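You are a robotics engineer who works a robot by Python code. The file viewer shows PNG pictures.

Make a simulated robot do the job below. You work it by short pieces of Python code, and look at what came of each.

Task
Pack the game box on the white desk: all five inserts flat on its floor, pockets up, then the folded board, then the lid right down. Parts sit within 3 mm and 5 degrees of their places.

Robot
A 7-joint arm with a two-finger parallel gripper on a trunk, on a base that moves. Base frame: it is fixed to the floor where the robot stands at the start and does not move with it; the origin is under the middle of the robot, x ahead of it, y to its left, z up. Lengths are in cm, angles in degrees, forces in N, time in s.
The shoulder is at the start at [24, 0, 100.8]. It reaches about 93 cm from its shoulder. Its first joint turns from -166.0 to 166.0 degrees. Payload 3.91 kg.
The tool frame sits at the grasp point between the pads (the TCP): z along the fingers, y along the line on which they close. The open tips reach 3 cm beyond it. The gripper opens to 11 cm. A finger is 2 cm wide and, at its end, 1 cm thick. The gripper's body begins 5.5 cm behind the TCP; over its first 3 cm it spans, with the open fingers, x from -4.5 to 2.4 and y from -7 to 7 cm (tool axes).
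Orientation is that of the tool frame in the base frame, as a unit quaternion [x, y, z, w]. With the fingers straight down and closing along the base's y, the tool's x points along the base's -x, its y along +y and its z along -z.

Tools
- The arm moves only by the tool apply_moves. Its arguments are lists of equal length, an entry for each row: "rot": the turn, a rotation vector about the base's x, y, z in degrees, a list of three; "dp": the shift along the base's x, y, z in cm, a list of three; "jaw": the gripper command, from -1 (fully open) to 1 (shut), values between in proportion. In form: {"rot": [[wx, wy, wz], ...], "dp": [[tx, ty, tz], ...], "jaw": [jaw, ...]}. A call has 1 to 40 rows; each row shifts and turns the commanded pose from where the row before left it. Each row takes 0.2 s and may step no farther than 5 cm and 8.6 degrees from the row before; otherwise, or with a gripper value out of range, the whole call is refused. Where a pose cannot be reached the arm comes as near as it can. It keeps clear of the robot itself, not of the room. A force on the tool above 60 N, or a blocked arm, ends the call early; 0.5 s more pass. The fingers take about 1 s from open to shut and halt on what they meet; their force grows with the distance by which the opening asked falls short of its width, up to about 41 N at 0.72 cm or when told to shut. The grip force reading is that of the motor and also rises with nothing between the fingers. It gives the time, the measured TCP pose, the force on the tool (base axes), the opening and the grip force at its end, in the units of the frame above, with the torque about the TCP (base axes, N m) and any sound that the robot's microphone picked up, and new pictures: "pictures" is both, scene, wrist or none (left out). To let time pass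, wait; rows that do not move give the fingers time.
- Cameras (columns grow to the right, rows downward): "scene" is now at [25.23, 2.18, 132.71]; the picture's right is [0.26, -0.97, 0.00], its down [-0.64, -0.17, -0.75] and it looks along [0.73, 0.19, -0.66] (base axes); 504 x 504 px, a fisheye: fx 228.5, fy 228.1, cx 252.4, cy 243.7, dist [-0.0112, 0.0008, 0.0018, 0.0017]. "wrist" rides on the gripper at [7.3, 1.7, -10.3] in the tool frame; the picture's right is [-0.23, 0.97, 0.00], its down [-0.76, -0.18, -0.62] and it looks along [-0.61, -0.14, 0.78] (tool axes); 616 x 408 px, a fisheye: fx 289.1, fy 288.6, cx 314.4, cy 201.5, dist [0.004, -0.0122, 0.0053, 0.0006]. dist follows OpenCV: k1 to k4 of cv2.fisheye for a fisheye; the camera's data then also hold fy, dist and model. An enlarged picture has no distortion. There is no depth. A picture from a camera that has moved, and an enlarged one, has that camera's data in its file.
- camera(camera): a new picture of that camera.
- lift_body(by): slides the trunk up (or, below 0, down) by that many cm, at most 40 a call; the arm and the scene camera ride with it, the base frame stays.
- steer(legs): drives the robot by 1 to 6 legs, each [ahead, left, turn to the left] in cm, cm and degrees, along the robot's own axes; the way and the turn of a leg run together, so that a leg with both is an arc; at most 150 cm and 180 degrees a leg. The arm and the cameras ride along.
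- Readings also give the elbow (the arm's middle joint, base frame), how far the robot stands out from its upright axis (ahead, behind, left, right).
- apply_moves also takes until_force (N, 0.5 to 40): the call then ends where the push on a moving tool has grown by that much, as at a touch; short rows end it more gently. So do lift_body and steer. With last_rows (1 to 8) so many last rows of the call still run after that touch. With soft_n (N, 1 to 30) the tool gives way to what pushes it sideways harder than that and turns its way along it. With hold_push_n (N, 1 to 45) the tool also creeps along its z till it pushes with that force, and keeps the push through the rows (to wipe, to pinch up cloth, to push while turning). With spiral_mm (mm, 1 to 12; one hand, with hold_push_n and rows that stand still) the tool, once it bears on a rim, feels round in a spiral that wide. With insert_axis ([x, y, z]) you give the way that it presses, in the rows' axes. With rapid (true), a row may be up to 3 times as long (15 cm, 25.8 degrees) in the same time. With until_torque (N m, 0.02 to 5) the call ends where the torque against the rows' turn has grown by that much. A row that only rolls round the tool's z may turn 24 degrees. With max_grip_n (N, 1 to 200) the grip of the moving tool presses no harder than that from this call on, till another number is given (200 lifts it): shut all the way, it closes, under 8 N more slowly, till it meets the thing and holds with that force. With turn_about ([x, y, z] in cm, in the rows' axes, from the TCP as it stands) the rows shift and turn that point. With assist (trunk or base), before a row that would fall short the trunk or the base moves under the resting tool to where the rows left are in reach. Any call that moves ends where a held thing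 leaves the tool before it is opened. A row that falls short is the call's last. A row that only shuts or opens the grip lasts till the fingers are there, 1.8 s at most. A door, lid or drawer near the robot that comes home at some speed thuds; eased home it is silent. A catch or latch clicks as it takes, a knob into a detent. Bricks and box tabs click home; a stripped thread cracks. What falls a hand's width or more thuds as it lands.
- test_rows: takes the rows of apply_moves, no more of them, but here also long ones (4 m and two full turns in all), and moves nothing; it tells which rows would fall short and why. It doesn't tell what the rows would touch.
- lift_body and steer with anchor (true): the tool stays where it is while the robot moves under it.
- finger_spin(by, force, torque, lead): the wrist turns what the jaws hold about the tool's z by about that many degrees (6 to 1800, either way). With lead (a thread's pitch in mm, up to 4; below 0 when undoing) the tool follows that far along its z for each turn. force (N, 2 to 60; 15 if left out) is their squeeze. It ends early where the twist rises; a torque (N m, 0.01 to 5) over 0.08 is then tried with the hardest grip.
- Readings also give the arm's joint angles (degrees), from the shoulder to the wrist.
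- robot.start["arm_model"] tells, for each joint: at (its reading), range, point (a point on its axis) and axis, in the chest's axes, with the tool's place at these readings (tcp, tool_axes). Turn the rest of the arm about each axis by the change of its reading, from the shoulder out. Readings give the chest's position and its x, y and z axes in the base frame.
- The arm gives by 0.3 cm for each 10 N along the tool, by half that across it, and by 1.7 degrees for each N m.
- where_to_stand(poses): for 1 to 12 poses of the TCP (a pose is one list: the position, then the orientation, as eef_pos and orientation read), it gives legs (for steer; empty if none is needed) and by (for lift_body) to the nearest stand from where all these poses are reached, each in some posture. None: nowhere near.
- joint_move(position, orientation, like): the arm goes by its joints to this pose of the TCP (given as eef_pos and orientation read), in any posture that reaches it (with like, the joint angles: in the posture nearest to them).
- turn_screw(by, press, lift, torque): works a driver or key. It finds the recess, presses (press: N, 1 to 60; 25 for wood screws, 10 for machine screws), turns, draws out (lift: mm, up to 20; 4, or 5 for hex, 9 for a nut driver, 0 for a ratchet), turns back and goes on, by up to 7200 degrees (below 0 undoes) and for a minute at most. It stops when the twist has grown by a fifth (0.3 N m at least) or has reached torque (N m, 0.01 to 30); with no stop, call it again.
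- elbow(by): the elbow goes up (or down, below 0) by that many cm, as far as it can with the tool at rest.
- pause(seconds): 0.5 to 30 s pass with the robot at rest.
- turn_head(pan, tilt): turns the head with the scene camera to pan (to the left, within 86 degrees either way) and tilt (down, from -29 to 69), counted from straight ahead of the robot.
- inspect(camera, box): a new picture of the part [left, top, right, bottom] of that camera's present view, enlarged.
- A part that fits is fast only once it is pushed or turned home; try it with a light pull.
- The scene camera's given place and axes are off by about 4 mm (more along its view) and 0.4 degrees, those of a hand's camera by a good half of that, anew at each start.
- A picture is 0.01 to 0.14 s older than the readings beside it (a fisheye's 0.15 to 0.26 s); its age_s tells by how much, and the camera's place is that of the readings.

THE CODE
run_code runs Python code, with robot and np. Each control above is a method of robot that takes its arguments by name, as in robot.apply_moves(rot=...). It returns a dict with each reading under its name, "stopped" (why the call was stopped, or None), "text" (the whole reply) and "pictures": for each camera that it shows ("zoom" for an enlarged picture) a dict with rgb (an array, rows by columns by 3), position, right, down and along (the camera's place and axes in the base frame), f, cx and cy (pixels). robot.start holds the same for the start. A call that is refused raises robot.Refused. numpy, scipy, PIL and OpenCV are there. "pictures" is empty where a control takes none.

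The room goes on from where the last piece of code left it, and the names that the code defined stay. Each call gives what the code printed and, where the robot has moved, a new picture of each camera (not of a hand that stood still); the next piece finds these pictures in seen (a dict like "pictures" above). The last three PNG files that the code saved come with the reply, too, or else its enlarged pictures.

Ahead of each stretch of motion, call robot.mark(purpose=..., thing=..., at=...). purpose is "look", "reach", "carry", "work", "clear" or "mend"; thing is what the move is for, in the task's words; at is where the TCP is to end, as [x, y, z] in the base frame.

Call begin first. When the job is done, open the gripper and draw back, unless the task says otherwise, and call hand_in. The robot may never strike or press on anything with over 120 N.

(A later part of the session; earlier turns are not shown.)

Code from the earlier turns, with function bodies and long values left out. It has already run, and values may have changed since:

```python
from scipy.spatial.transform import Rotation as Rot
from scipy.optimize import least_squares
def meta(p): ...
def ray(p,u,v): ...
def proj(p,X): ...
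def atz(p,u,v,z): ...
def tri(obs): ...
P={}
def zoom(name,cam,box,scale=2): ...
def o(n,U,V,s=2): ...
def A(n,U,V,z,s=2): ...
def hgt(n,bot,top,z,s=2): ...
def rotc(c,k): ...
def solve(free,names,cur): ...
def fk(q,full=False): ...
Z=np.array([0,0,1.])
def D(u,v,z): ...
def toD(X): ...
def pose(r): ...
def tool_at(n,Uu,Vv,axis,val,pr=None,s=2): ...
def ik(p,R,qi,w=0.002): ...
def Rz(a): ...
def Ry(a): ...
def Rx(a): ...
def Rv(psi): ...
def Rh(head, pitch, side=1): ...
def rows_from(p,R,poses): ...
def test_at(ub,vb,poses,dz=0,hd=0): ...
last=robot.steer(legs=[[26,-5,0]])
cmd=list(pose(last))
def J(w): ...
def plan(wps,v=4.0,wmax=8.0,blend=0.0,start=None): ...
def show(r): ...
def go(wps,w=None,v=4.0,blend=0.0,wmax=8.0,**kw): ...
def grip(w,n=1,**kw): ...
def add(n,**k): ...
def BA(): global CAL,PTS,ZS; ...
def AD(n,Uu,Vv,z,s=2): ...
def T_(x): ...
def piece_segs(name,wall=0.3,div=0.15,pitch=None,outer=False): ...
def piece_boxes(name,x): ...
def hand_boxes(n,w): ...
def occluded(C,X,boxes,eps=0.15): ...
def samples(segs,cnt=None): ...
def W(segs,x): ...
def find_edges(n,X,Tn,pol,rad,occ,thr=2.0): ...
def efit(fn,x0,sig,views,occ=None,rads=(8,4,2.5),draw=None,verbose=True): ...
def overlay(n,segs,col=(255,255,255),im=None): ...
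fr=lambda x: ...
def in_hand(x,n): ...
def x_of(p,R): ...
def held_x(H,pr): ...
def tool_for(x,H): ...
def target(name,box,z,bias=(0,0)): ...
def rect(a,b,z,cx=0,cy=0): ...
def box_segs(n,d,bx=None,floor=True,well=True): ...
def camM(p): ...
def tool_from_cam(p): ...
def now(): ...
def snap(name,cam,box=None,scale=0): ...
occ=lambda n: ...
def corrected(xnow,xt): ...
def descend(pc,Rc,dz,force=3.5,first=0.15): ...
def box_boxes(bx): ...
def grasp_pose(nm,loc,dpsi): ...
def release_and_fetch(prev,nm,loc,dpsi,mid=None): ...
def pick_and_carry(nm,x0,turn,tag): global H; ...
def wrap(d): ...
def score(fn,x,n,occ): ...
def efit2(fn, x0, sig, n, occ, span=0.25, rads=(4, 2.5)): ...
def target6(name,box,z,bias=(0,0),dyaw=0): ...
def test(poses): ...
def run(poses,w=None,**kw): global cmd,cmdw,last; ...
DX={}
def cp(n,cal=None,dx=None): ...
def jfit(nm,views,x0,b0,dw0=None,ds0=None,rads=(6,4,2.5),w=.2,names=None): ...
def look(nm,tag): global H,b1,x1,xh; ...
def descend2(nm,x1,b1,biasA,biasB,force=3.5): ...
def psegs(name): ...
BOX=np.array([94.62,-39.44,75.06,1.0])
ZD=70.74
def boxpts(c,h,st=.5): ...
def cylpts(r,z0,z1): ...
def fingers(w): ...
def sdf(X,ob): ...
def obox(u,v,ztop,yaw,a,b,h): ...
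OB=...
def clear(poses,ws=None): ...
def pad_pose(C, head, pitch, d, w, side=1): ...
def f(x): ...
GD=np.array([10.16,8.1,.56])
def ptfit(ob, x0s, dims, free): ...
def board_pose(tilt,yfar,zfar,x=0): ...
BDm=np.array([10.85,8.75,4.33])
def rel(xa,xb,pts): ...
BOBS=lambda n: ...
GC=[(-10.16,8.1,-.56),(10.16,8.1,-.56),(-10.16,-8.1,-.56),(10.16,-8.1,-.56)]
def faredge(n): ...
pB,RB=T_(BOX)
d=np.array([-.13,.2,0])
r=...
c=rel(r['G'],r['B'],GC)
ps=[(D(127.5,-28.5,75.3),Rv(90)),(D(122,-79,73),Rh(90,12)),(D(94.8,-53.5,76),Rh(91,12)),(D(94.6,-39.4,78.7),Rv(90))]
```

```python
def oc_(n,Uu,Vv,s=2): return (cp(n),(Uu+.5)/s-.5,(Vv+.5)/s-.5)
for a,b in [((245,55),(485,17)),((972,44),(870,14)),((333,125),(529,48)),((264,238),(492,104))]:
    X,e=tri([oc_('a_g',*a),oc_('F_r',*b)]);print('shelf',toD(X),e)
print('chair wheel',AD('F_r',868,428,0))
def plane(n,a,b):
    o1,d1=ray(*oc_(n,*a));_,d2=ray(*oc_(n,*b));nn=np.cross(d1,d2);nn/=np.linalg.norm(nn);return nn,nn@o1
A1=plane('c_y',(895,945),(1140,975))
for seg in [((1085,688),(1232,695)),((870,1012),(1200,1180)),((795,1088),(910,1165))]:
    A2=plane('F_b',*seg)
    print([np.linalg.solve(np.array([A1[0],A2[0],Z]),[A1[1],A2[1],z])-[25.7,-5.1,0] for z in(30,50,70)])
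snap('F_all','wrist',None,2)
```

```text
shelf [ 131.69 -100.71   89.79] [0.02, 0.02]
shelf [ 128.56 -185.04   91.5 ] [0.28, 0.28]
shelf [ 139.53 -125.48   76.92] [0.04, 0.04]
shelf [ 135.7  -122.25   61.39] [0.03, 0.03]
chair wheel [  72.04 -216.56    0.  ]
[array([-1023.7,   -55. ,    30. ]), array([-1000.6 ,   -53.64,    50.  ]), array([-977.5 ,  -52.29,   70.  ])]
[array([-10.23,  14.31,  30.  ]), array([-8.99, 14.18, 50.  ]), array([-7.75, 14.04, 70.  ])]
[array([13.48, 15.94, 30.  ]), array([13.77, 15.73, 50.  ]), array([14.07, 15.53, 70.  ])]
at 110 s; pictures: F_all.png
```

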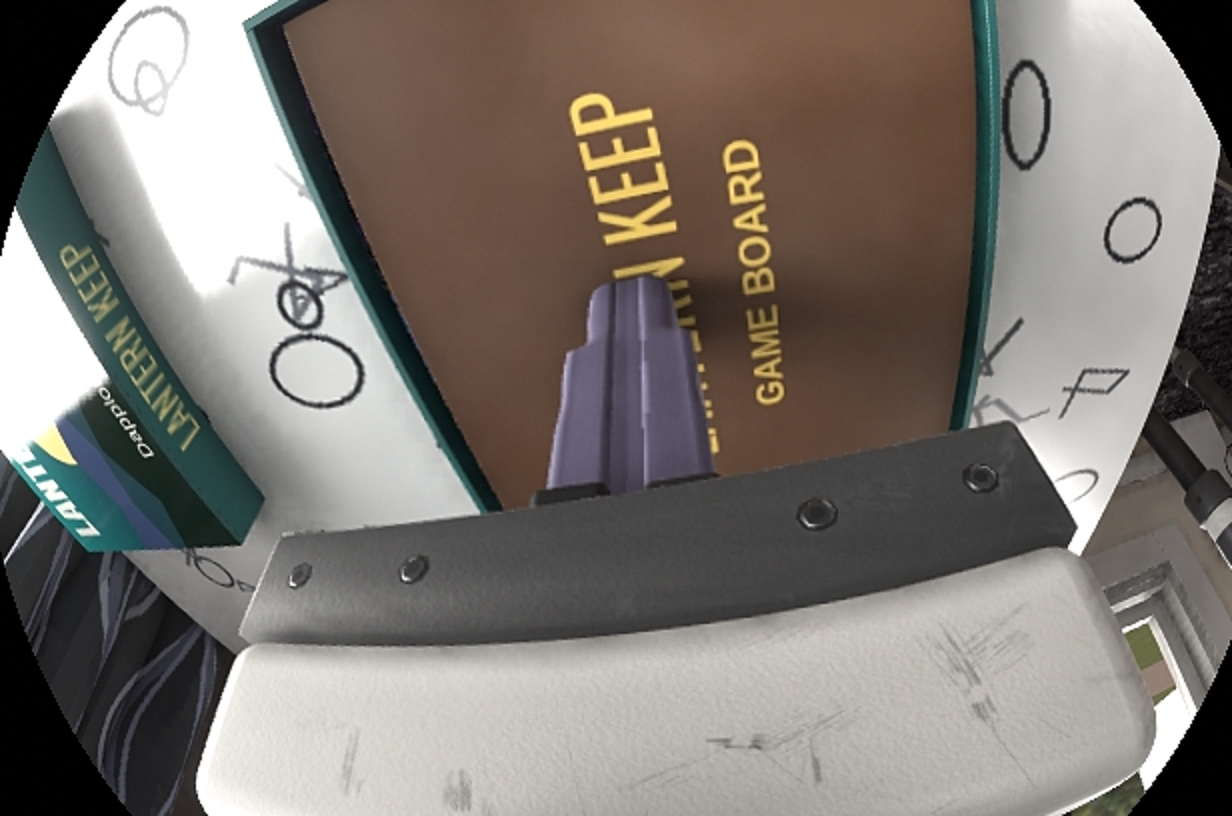

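```python
OB['shelf']=obox(146,-143,91,0,43,16,91)
def test_shift(sh,poses): return test([(cmd[0]+7*Z,cmd[1])]+[(a-sh,b) for a,b in poses])
seq=[(D(124.6,-47.4,82),Rv(90)),(D(124.6,-47.4,77.4),Rv(90)),(D(112.1,-70.1,77.4),Rv(90)),(D(113,-74,83),Rv(90)),(D(115,-84,78),Rh(90,20)),(D(115,-82,73.3),Rh(90,12)),(D(115,-78.5,73),Rh(90,12)),(D(115,-78.5,80),Rh(90,12)),(D(94.8,-53.3,80),Rh(91,12)),(D(94.8,-53.3,75),Rh(91,12)),(D(94.8,-56,76),Rh(91,12)),(D(94.8,-52,84),Rh(91,45)),(D(94.6,-39.4,78.7),Rh(91,90))]
for us,vs in[(63,-68),(61,-64),(60,-70)]:
    sh=D(us,vs,0)-[24+25.7,-5.1,0];print(us,vs,sh);test_shift(sh,seq)
```

```text
63 -68 [ 30.18 -41.93   0.  ]
would fall short: row 7, 8 (row 7: joint 6, 7 at its end (1 is at the shoulder); short by 3.5 cm and 5.0 degrees; another posture of the arm reaches the last pose; with assist the robot looks for a place from which the rows are in reach)
61 -64 [ 27.12 -38.67   0.  ]
would fall short: row 6, 7, 8, 9 (row 6: joint 6, 7 at its end (1 is at the shoulder); short by 0.6 cm and 6.0 degrees; another posture of the arm reaches the last pose; with assist the robot looks for a place from which the rows are in reach)
60 -70 [ 27.88 -44.71   0.  ]
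would fall short: row 7, 8 (row 7: joint 6, 7 at its end (1 is at the shoulder); short by 5.1 cm and 8.0 degrees; another posture of the arm reaches the last pose; with assist the robot looks for a place from which the rows are in reach)
at 110 s; pictures: scene, wrist
```

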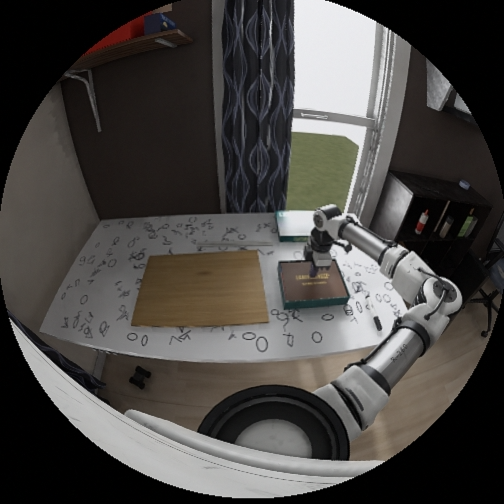

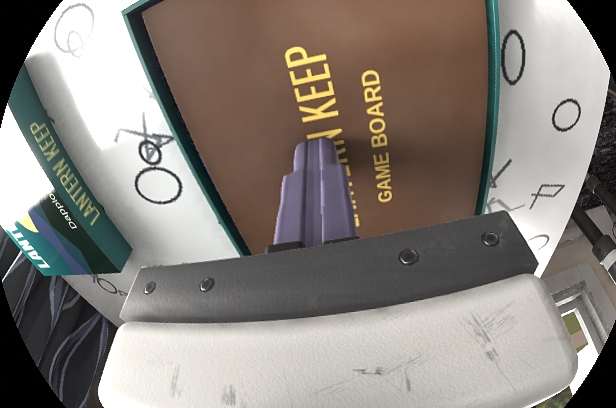

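```python
seq=[(D(124.6,-47.4,82),Rv(0)),(D(124.6,-47.4,77.4),Rv(0)),(D(112.1,-70.1,77.4),Rv(0)),(D(113,-74,83),Rv(0)),(D(115,-84,78),Rh(90,20,-1)),(D(115,-82,73.3),Rh(90,12,-1)),(D(115,-78.5,73),Rh(90,12,-1)),(D(115,-78.5,73),Rh(96,10,-1)),(D(115,-78.5,80),Rh(90,12,-1)),(D(94.8,-53.3,80),Rh(91,12,-1)),(D(94.8,-53.3,75),Rh(91,12,-1)),(D(94.8,-56,76),Rh(91,12,-1)),(D(94.8,-52,84),Rh(91,45,-1)),(D(94.6,-39.4,78.7),Rh(91,90,-1))]
for us,vs in[(63,-68),(61,-64),(60,-70),(63,-74)]:
    sh=D(us,vs,0)-[24+25.7,-5.1,0];print(us,vs,sh);test_shift(sh,seq)
    ch=np.array([39.7,-5.0,100.7])+sh;q=np.array(last['joint angles'])
    for i in(0,2,4,6,10):
        q,e=ik(seq[i][0]-ch,seq[i][1],q);print('  ',i,q.round(),round(e,2),toD(fk(q,True)[2][3]+ch))
```

```text
63 -68 [ 30.18 -41.93   0.  ]
every row is in reach
   0 [  -4.   98. -100.   64.  101.  -85.   50.] 0.0 [ 98.65 -72.48 105.03]
   2 [  37.  100. -102.  105.   97.  -76.   50.] 0.0 [ 86.81 -94.61 106.17]
   4 [ 50.  65. -76.  64. 132. -95.  -1.] 0.0 [ 79.44 -96.76  86.34]
   6 [ 48.  57. -77.  64. 133. -92.  -4.] 0.0 [ 79.4  -94.03  81.79]
   10 [  72.   53. -113.  126.  117.  -52.   18.] 0.0 [ 66.68 -95.61  77.74]
61 -64 [ 27.12 -38.67   0.  ]
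every row is in reach
   0 [  -1.   97. -100.   61.  101.  -85.   44.] 0.0 [ 96.45 -70.01 104.74]
   2 [  39.   99. -102.  100.   97.  -77.   43.] 0.0 [ 83.94 -91.46 105.61]
   4 [  43.   69.  -74.   48.  133. -102.   -8.] 0.0 [ 80.97 -91.52  88.54]
   6 [ 42.  61. -74.  50. 135. -98. -10.] 0.0 [ 80.7  -89.25  84.  ]
   10 [  73.   54. -109.  121.  122.  -57.   14.] 0.0 [ 64.33 -92.26  78.49]
60 -70 [ 27.88 -44.71   0.  ]
every row is in reach
   0 [-12.  96. -99.  49. 100. -87.  43.] 0.0 [ 96.07 -69.61 103.74]
   2 [  32.   98. -101.   99.   96.  -78.   49.] 0.0 [ 86.27 -94.44 104.9 ]
   4 [ 44.  65. -74.  59. 131. -95.  -2.] 0.0 [ 79.41 -96.98  86.58]
   6 [ 41.  58. -74.  58. 132. -91.  -5.] 0.0 [ 79.44 -94.18  82.2 ]
   10 [  65.   50. -108.  122.  115.  -52.   20.] 0.0 [ 67.06 -95.98  76.64]
63 -74 [ 31.91 -47.68   0.  ]
every row is in reach
   0 [-13.  97. -99.  55. 101. -86.  50.] 0.0 [ 99.01 -72.91 104.26]
   2 [  30.   99. -101.  105.   96.  -77.   57.] 0.0 [ 89.91 -97.6  105.64]
   4 [ 50.  62. -76.  74. 129. -89.   5.] 0.0 [  78.86 -101.98   84.28]
   6 [ 47.  53. -77.  73. 130. -85.   0.] 0.0 [ 78.92 -98.8   79.81]
   10 [  65.   48. -113.  127.  107.  -47.   26.] 0.0 [ 69.89 -98.97  75.54]
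at 110 s; pictures: scene, wrist
```

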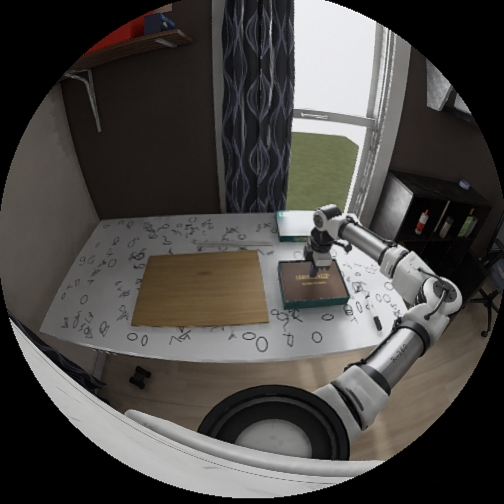

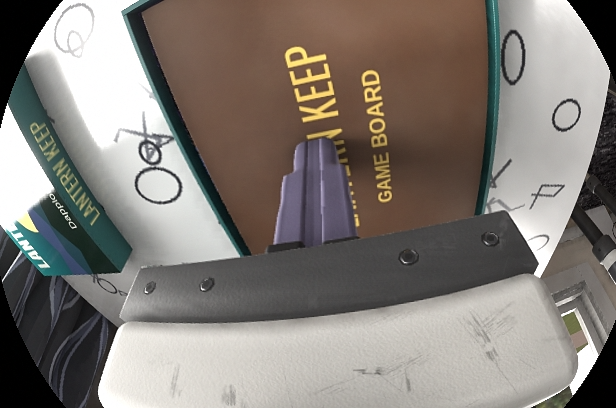

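```python
robot.mark(purpose='clear',thing='folded board',at=(cmd[0]+5*Z).tolist())
go([(cmd[0]+5*Z,cmd[1])],v=2)
robot.mark(purpose='reach',thing='lid',at=(cmd[0]+[30.2,-41.9,0]).tolist())
last=robot.steer(legs=[[30.2,-41.9,0]]);cmd=list(pose(last));show(last);print(last['robot x, y, heading'],last['stands out'])
snap('G_s','scene',None,2)
```

```text
t 110.8 stop None | uvz [ 96.21 -39.23  82.97] err [-0.08  0.12 -0.12] rerr [-0.02 -0.16  0.16] F [ 0.27 -0.5  -0.3 ] T [ 0.01 -0.    0.02] w 0.0 gf 29.1 q [52.4, 98.8, -94.2, 94.6, 98.6, -85.1, -66.0] elb [ 62.45 -51.24 105.83] chest [39.71, -5.0, 100.67]
    joints allow a turn about the tool's z of [250.0, -100.0]
t 114.6 stop None | uvz [113.35 -87.79  82.91] err [0. 0. 0.] rerr [0. 0. 0.] F [-0.16  0.15  0.2 ] T [0.02 0.   0.  ] w 0.0 gf 29.5 q [52.4, 98.8, -94.2, 94.5, 98.6, -85.1, -66.1] elb [ 79.26 -99.6  105.74] chest [70.19, -46.67, 100.59]
[55.86, -46.25, -0.1] [83.8, 34.0, 34.0, 34.0]
at 115 s; pictures: scene, wrist, G_s.png
```

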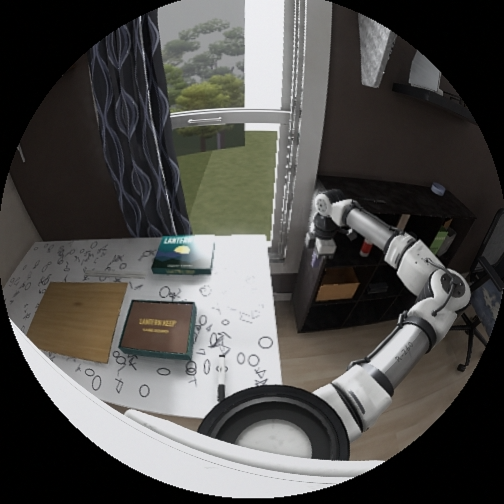

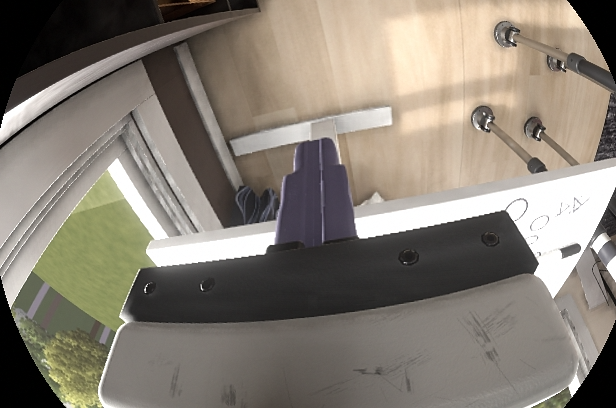

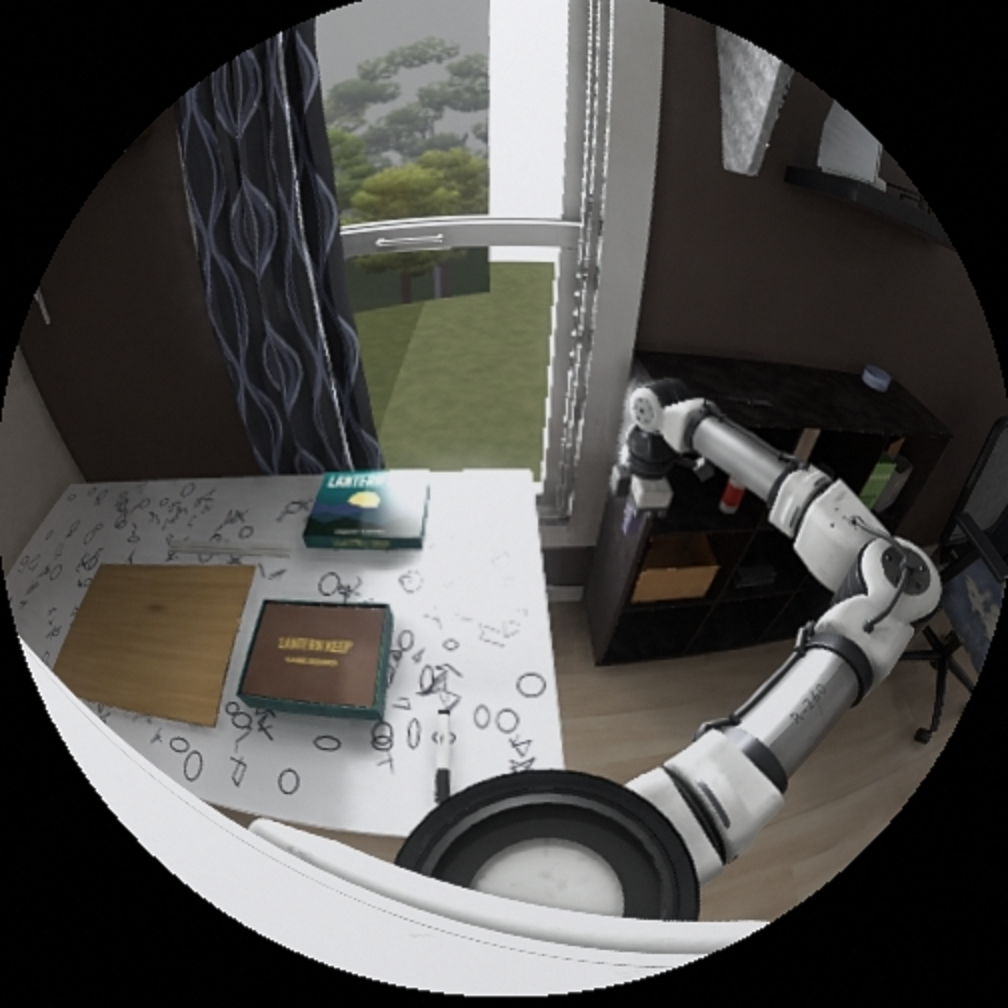

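```python
snap('G_box','scene',[116,288,200,372],2);snap('G_lid','scene',[148,220,220,292],2);snap('G_e','scene',[190,225,310,345],2);
```

```text
at 115 s; pictures: G_box.png, G_lid.png, G_e.png
```

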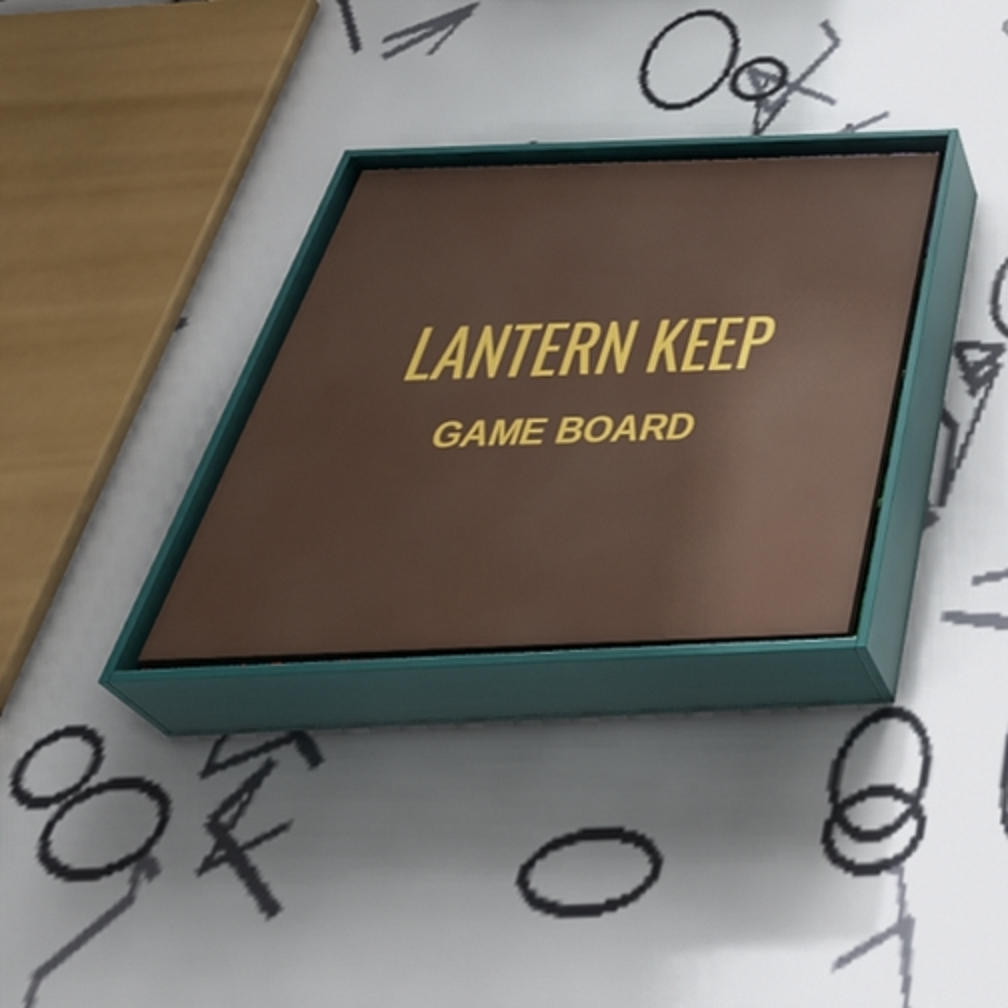

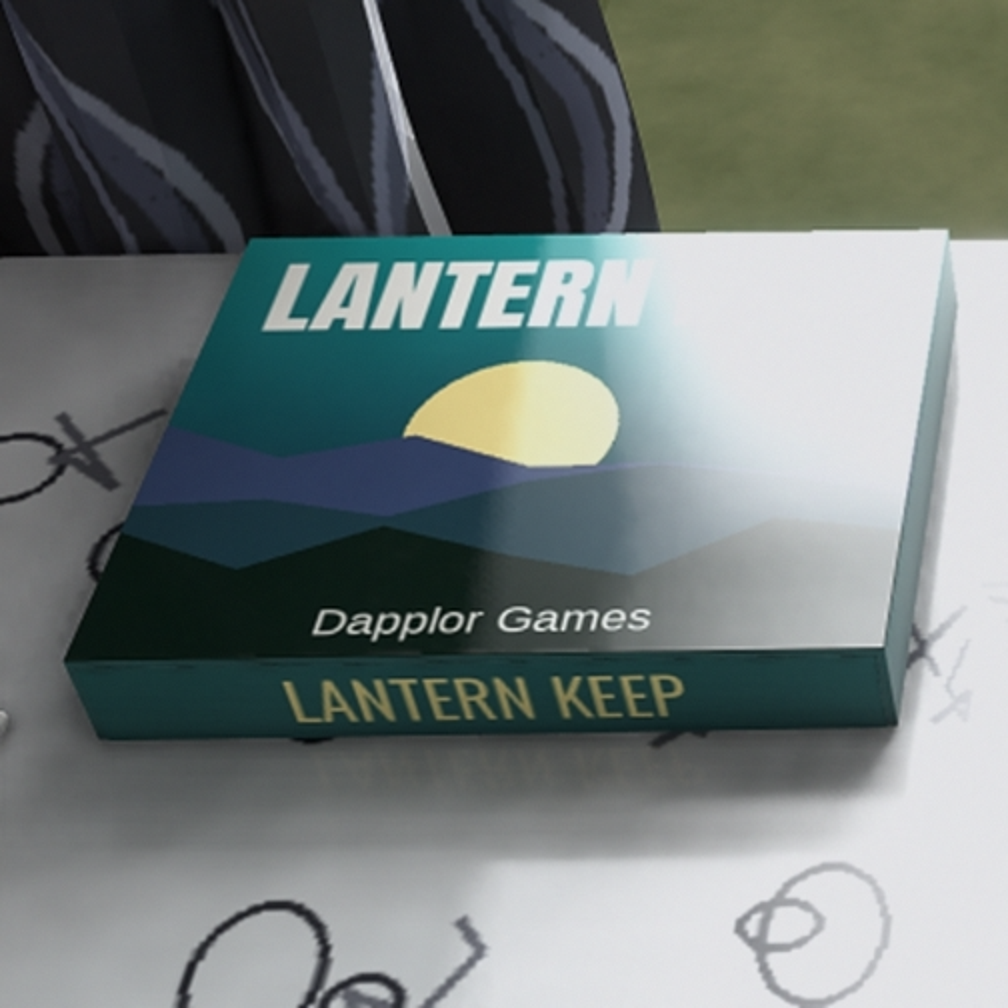

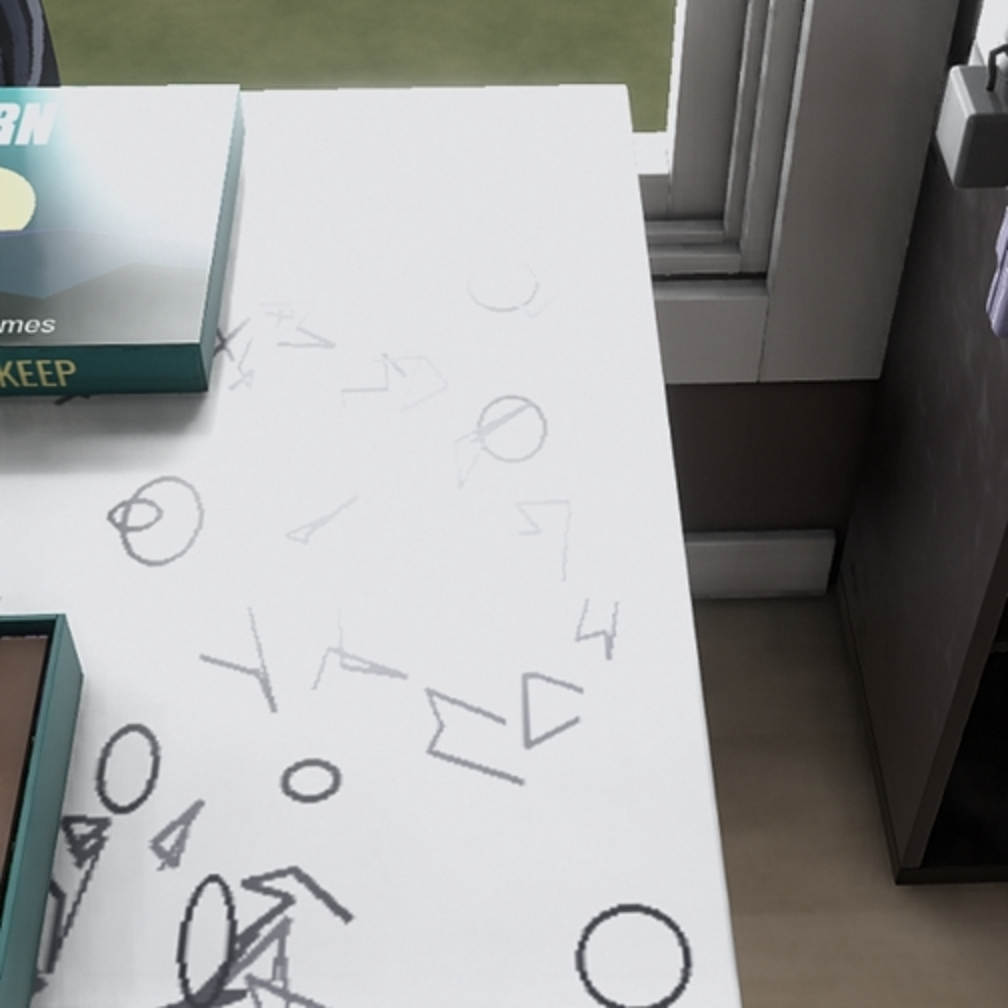

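```python
GBOX=[('G_box','B',(-1,1,0),346,150),('G_box','B',(1,1,0),958,128),('G_box','B',(-1,-1,0),99,682),('G_box','B',(1,-1,0),865,646),('G_box','B',(-1,-1,1),167,737),('G_box','B',(1,-1,1),894,701),('G_box','B',(1,1,1),979,193)]
GG=[('G_box','G',(-1,1,0),361,170),('G_box','G',(1,1,0),938,153),('G_box','G',(-1,-1,0),139,662),('G_box','G',(1,-1,0),850,634)]
GL=[('G_lid','L',(-1,1,0),249,238),('G_lid','L',(1,1,0),948,228),('G_lid','L',(-1,-1,0),64,660),('G_lid','L',(1,-1,0),884,647),('G_lid','L',(-1,-1,1),103,740),('G_lid','L',(1,-1,1),897,726),('G_lid','L',(1,1,1),958,303)]
def f(x):
    r=[x[17:]/.2];dx=np.r_[0,0,0,x[17:]]
    for n,k,c,u,v in GBOX+GL+GG:
        X={'B':([x[0],x[1],x[2]+x[4],x[3]],[10.85,x[5],x[4]]),'L':([x[6],x[7],x[2]+x[9],x[8]],[x[10],x[11],x[9]]),'G':([x[12],x[13],x[2]+x[4]-.44,x[14]],[x[15],x[16],.56])}[k]
        p,R=T_(X[0]);r.append(proj(cp(n,dx=dx),p+R@(np.array(c)*X[1]*[1,1,-1]))[0]*2+.5-[u,v])
    return np.concatenate(r)
s=least_squares(f,[94.6,-39.4,70.7,1,4.3,8.75,127.4,-42.1,0,3.3,11.25,9.15,94.6,-39.4,.5,10.15,8.1,0,0,0]);x=s.x
print('box',x[:6],'lid',x[6:12],'board',x[12:17],x[17:],np.abs(s.fun).mean())
print([AD('G_e',*q,x[2]) for q in [(627,85),(665,380),(692,600),(743,1007)]],AD('G_e',895,884,0))
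```

```text
box [ 94.32 -39.37  70.64   1.06   4.32   8.75] lid [126.96 -42.13   0.09   3.32  11.2    9.12] board [ 94.3  -39.35   0.84  10.21   8.11] [-0.11  0.25  0.  ] 0.7792952254187332
[array([140.26, -74.14,  70.64]), array([118.55, -74.38,  70.64]), array([106.58, -74.46,  70.64]), array([ 90.24, -74.61,  70.64])] [128.26 -97.15   0.  ]
at 115 s; pictures: none, as the robot has not moved
```

```python
BOX=np.array([94.45,-39.38,75.0,1.05]);ZD=70.68
OB['box']=obox(*BOX,10.85,8.75,4.33)
q=D(124.2,-47.4,77.9);dv=D(-12.6,-23.1,0);un=dv/np.linalg.norm(dv)
robot.mark(purpose='reach',thing='lid',at=(q-.5*Z).tolist())
path=plan([(q+3*Z,Rv(0)),(q,Rv(0))],v=3.5,blend=.4);clear(path)
run(path)
run([(q-.13*i*Z,Rv(0)) for i in range(1,9)],until_force=2.5)
robot.mark(purpose='work',thing='lid',at=(cmd[0]+dv).tolist())
q0d=cmd[0].copy()
run([(cmd[0]+un*s_,cmd[1]) for s_ in [0,0,.2,.6,1.2,2.0,2.8,3.4]],hold_push_n=5)
snap('H_lid','scene',[148,220,240,300],2);
```

```text
{('fing', 'lid'): (0.85, 14)}
t 118.0 stop None | uvz [124.26 -47.34  77.87] err [ 0.06  0.06 -0.03] rerr [ 0.11 -0.02 -0.26] F [-0.56  0.58 -0.2 ] T [-0.01  0.03  0.02] w 0.0 gf 29.3 q [-3.1, 95.7, -102.6, 66.0, 100.5, -80.8, 51.0] elb [ 98.96 -72.99 103.66] chest [70.24, -46.71, 100.58]
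    joints allow a turn about the tool's z of [120.0, -220.0]
t 119.7 stop stopped in row 6: the force on the tool changed by as much as was asked; the commanded pose now lies on the row's line, as far along as the tool got | uvz [124.2  -47.56  77.29] err [ 0.   -0.16  0.43] rerr [ 0.    0.   -0.15] F [0.88 0.15 0.3 ] T [-0.02 -0.   -0.01] w 0.0 gf 29.1 q [-2.9, 95.1, -102.7, 66.1, 100.0, -80.5, 50.9] elb [ 99.29 -72.96 103.28] chest [70.23, -46.7, 100.57]
    joints allow a turn about the tool's z of [120.0, -220.0]
    stopped in row 6 the force on the tool changed by as much as was asked; the commanded pose now lies on the row's line, as far along as the tool got
t 121.7 stop None | uvz [122.72 -50.51  77.23] err [ 0.15 -0.12 -0.06] rerr [ 0.1  -0.13 -0.15] F [1.22 1.62 4.3 ] T [ 0.03  0.01 -0.02] w 0.0 gf 29.2 q [3.2, 95.6, -102.0, 74.0, 98.8, -79.9, 52.9] elb [ 98.2  -76.59 103.55] chest [70.2, -46.71, 100.58]
    joints allow a turn about the tool's z of [120.0, -220.0]
at 122 s; pictures: scene, wrist, H_lid.png
```

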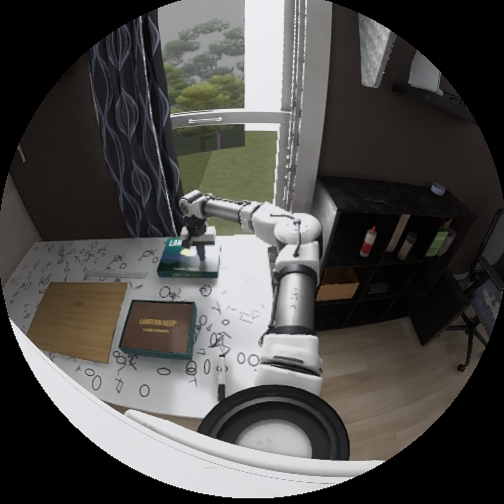

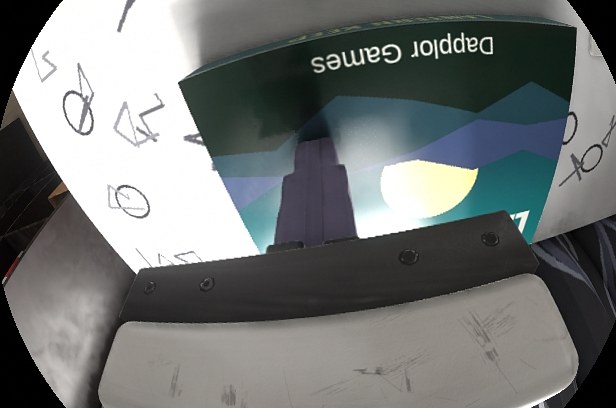

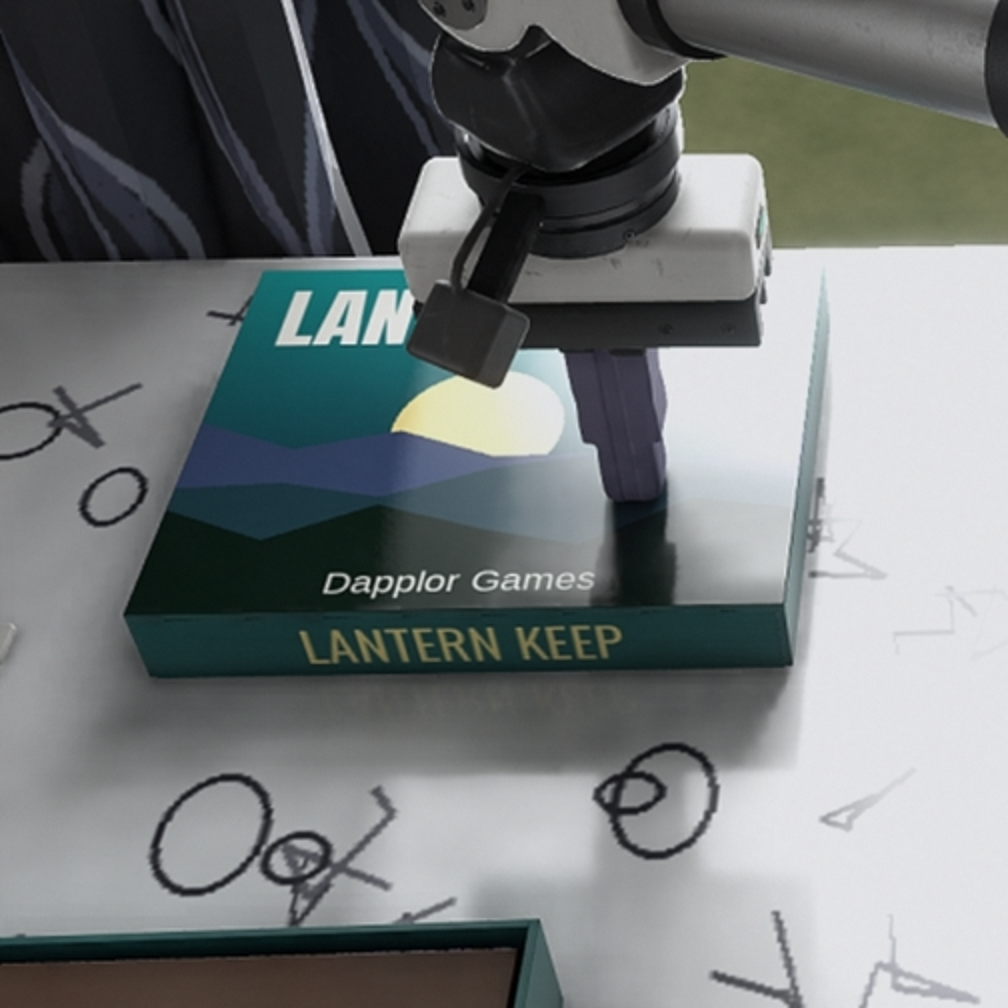

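```python
c=np.array([AD('H_lid',*p_,73.98) for p_ in [(125,614),(785,603),(824,262),(262,271)]]);print(c.mean(0),c)
rem=D(114.4,-65.2,0)-D(*c.mean(0)[:2],0);print(toD(rem))
assert np.linalg.norm(rem-(dv-3.4*un))<1
go([(cmd[0]+rem,cmd[1])],v=1.4,hold_push_n=5)
snap('I_lid','scene',[200,230,300,320],2);snap('I_w','wrist',[130,0,600,300],2);snap('I_w2','wrist',[165,30,245,110],2);
```

```text
[126.01 -44.72  73.98] [[116.85 -33.52  73.98]
 [116.83 -56.03  73.98]
 [135.21 -55.97  73.98]
 [135.14 -33.36  73.98]]
[-11.61 -20.48   0.  ]
t 125.9 stop None | uvz [110.91 -70.96  77.31] err [-0.21  0.02  0.08] rerr [0.24 0.08 0.  ] F [0.7  1.98 4.7 ] T [ 0.05 -0.   -0.02] w 0.0 gf 29.3 q [40.6, 96.4, -98.9, 108.5, 93.4, -79.3, 50.4] elb [ 85.89 -96.15 103.77] chest [70.2, -46.7, 100.58]
    joints allow a turn about the tool's z of [120.0, -220.0]
at 126 s; pictures: scene, wrist, I_lid.png, I_w.png, I_w2.png
```

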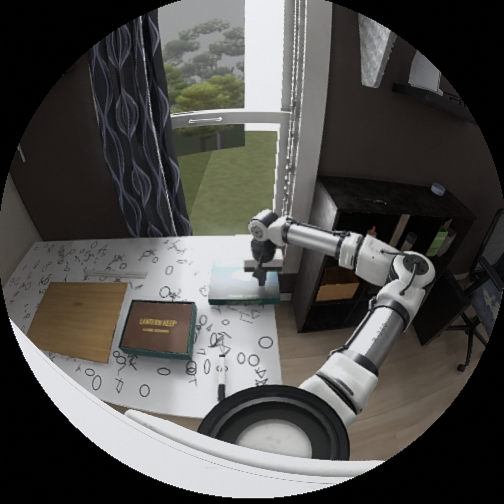

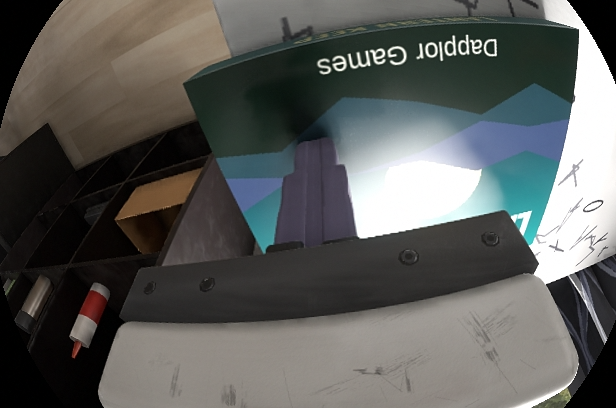

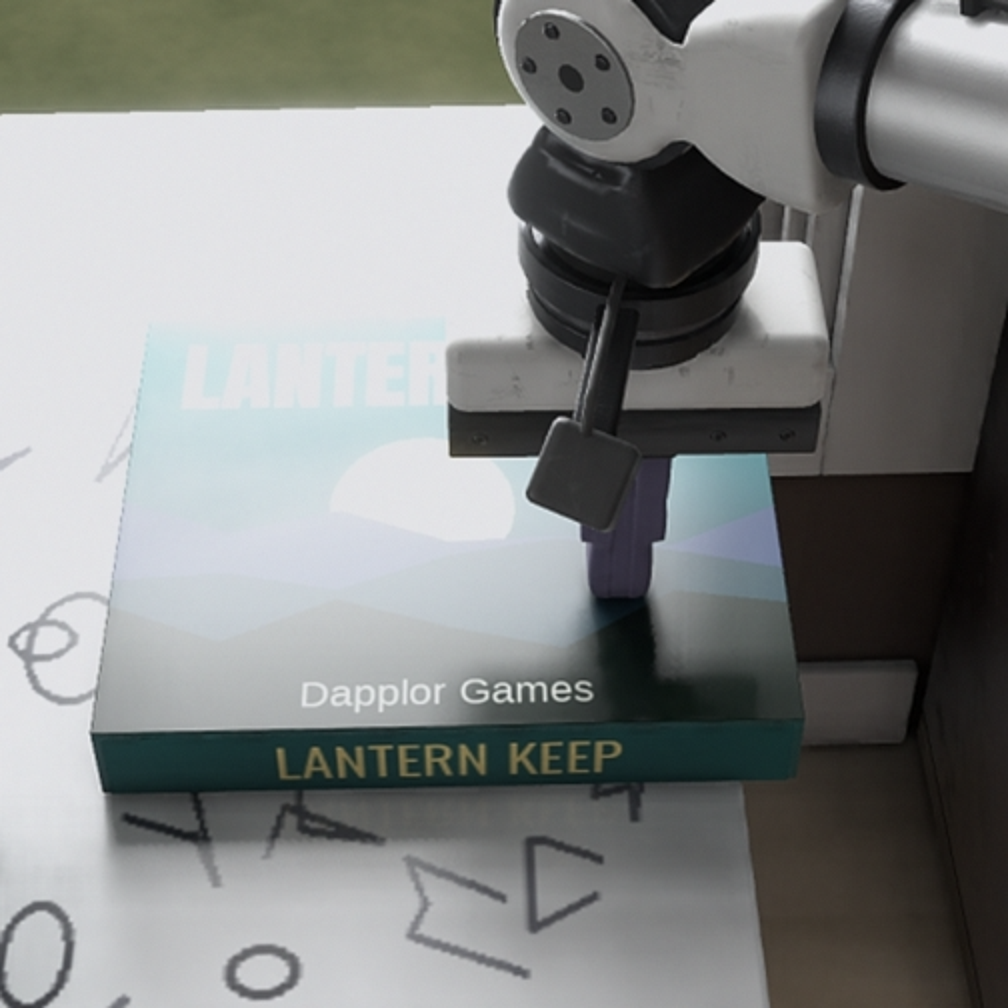

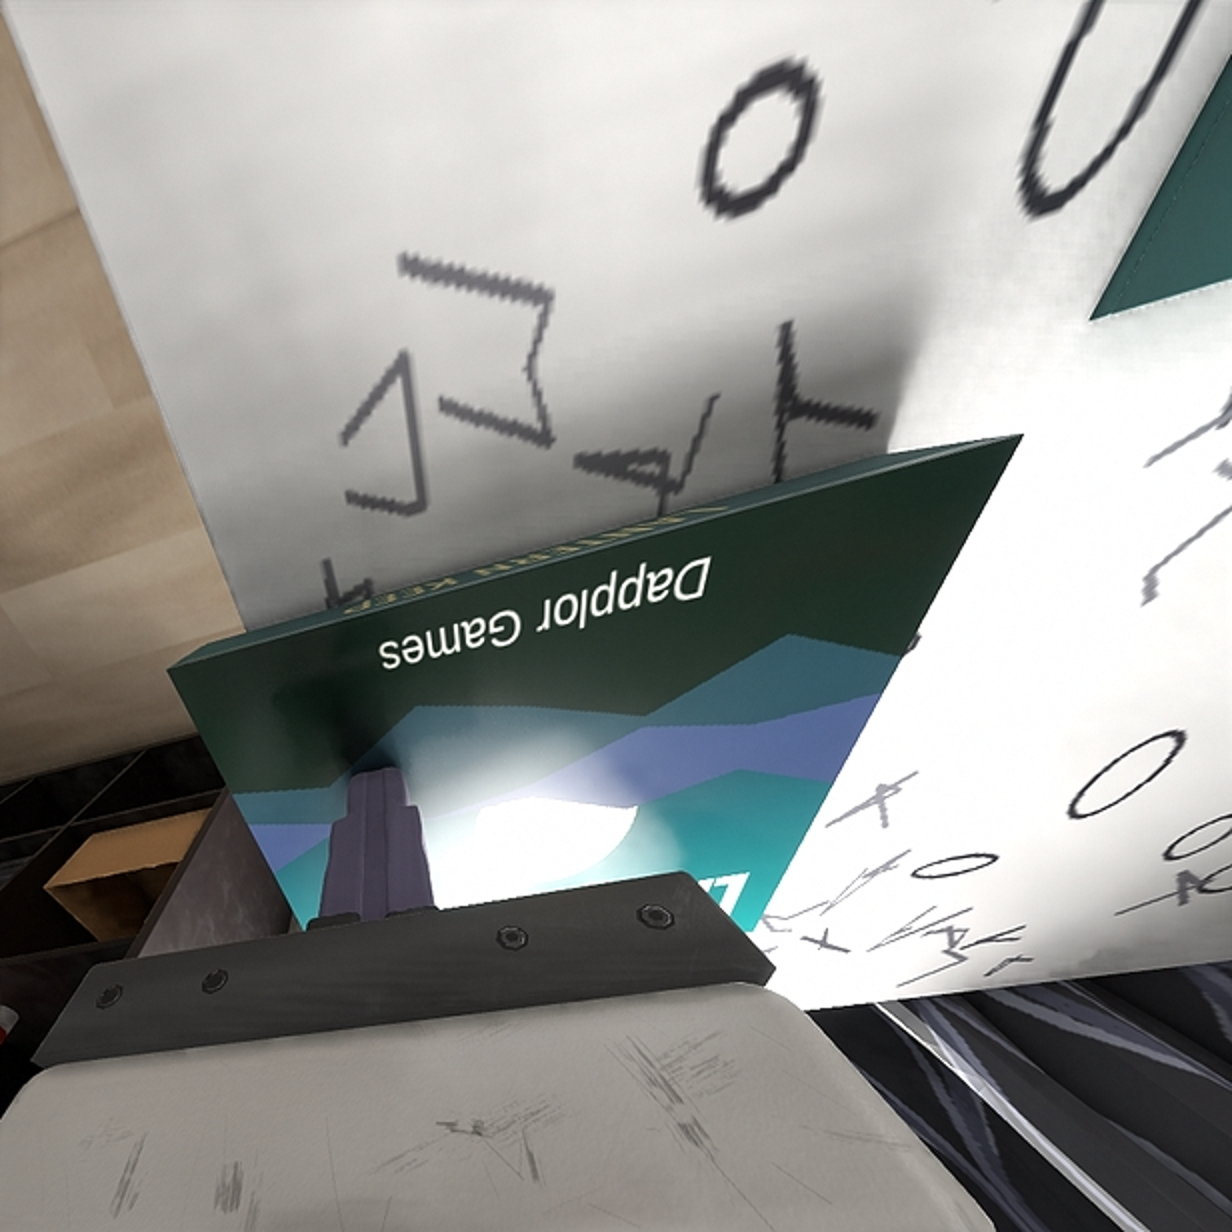

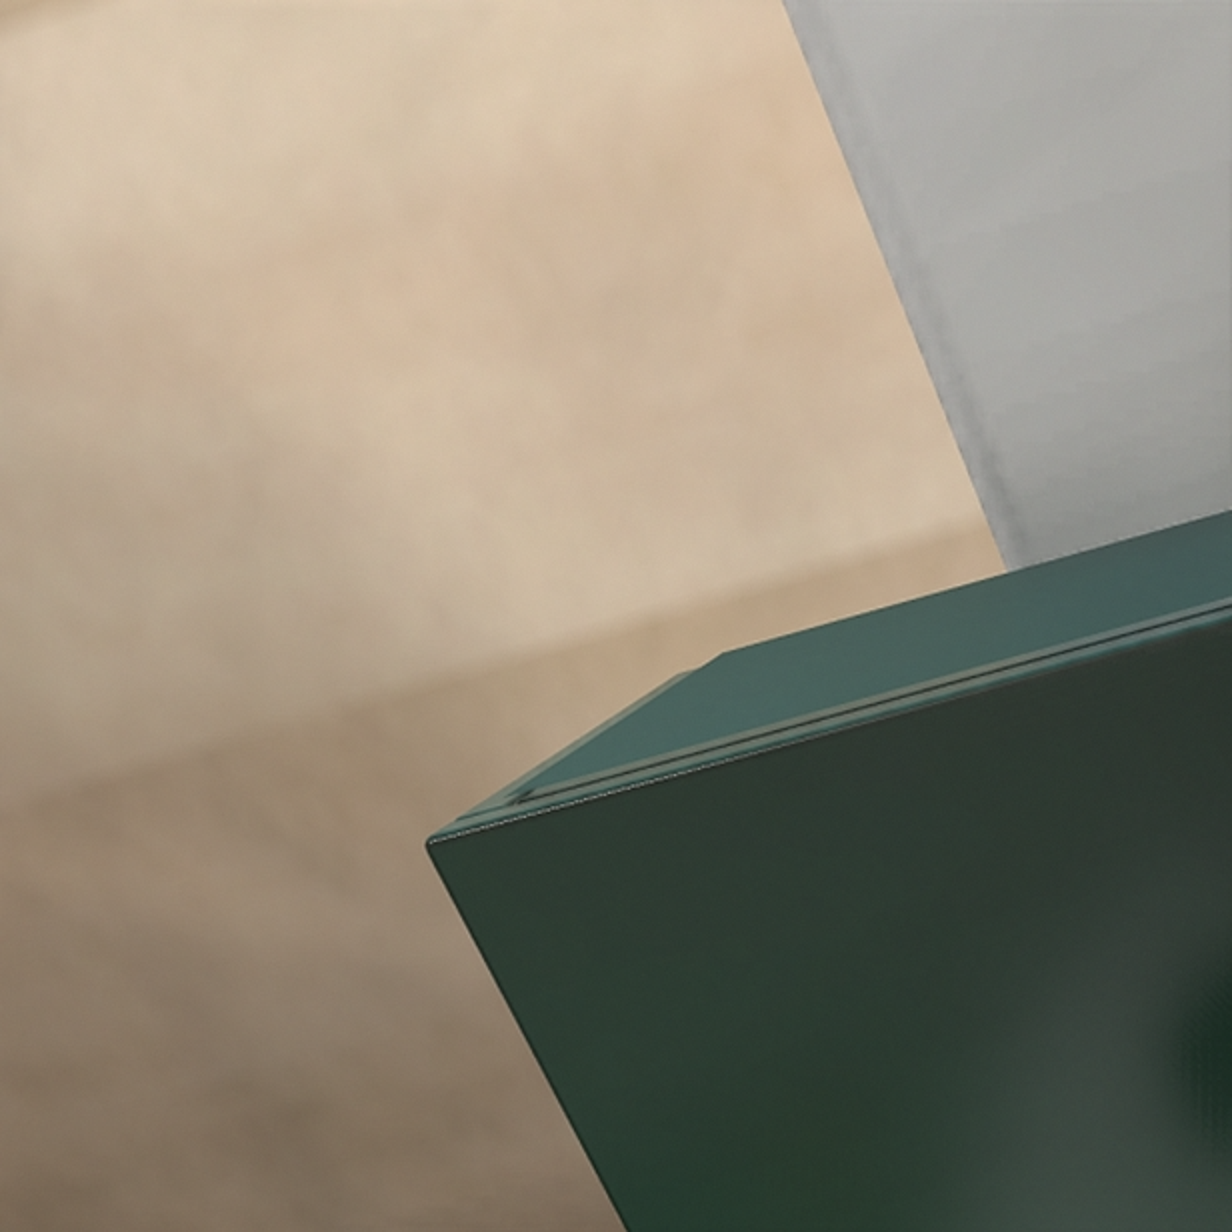

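```python
LD=np.array([11.22,9.12,3.3])
r=ptfit([('I_lid','L',(-1,-1,0),90,733),('I_lid','L',(1,-1,0),804,717),('I_lid','L',(-1,-1,1),106,794),('I_lid','L',(1,-1,1),796,779),('I_lid','L',(-1,1,0),148,323),
('I_w','L',(-1,-1,0),1025,433),('I_w','L',(1,-1,0),167,671),('I_w2','L',(1,-1,0),424,841),('I_w2','L',(1,-1,1),678,671),('I_w','L',(-1,-1,1),888,453)],{'L':np.r_[114.3,-65.2,74,0,0,0]},{'L':LD},{'L':[1,1,.2,2,.01,.01]})
XL=r['L']
a,b=tool_from_cam(P['I_w']);M=Rot.from_rotvec(np.radians(DX['I_w'][3:])).as_matrix();c_=P['I_w']['position'];a=c_+DX['I_w'][:3]+M@(a-c_);b=M@b
print('TCP above the lid top',a[2]-XL[2])
print('wall',AD('I_w2',678,671,XL[2]-3.3),AD('I_w2',722,653,XL[2]-3.3),'desk edge',AD('I_w2',1008,571,XL[2]-3.3))
snap('I_w3','wrist',[280,110,350,180],2);snap('I_s3','scene',[248,275,288,315],2);
```

```text
res [[0.4, 1.2], [1.1, 1.0], [-2.5, -0.0], [0.2, -1.2], [1.4, -1.1], [1.5, -0.8], [-0.8, -1.6], [0.6, -0.5], [-0.5, 0.9], [-2.1, 0.9]]
{'L': array([114.19, -65.18,  74.13,   0.14,   0.  ,   0.  ]), 'scene': array([-0.08, -0.1 ,  0.04, -0.04,  0.01, -0.06]), 'wrist': array([ 0.04,  0.05, -0.04,  0.  , -0.4 ,  0.18])}
TCP above the lid top 3.243565239925857
wall [105.1  -76.42  70.83] [105.07 -76.16  70.83] desk edge [105.06 -74.56  70.83]
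at 126 s; pictures: I_w3.png, I_s3.png
```

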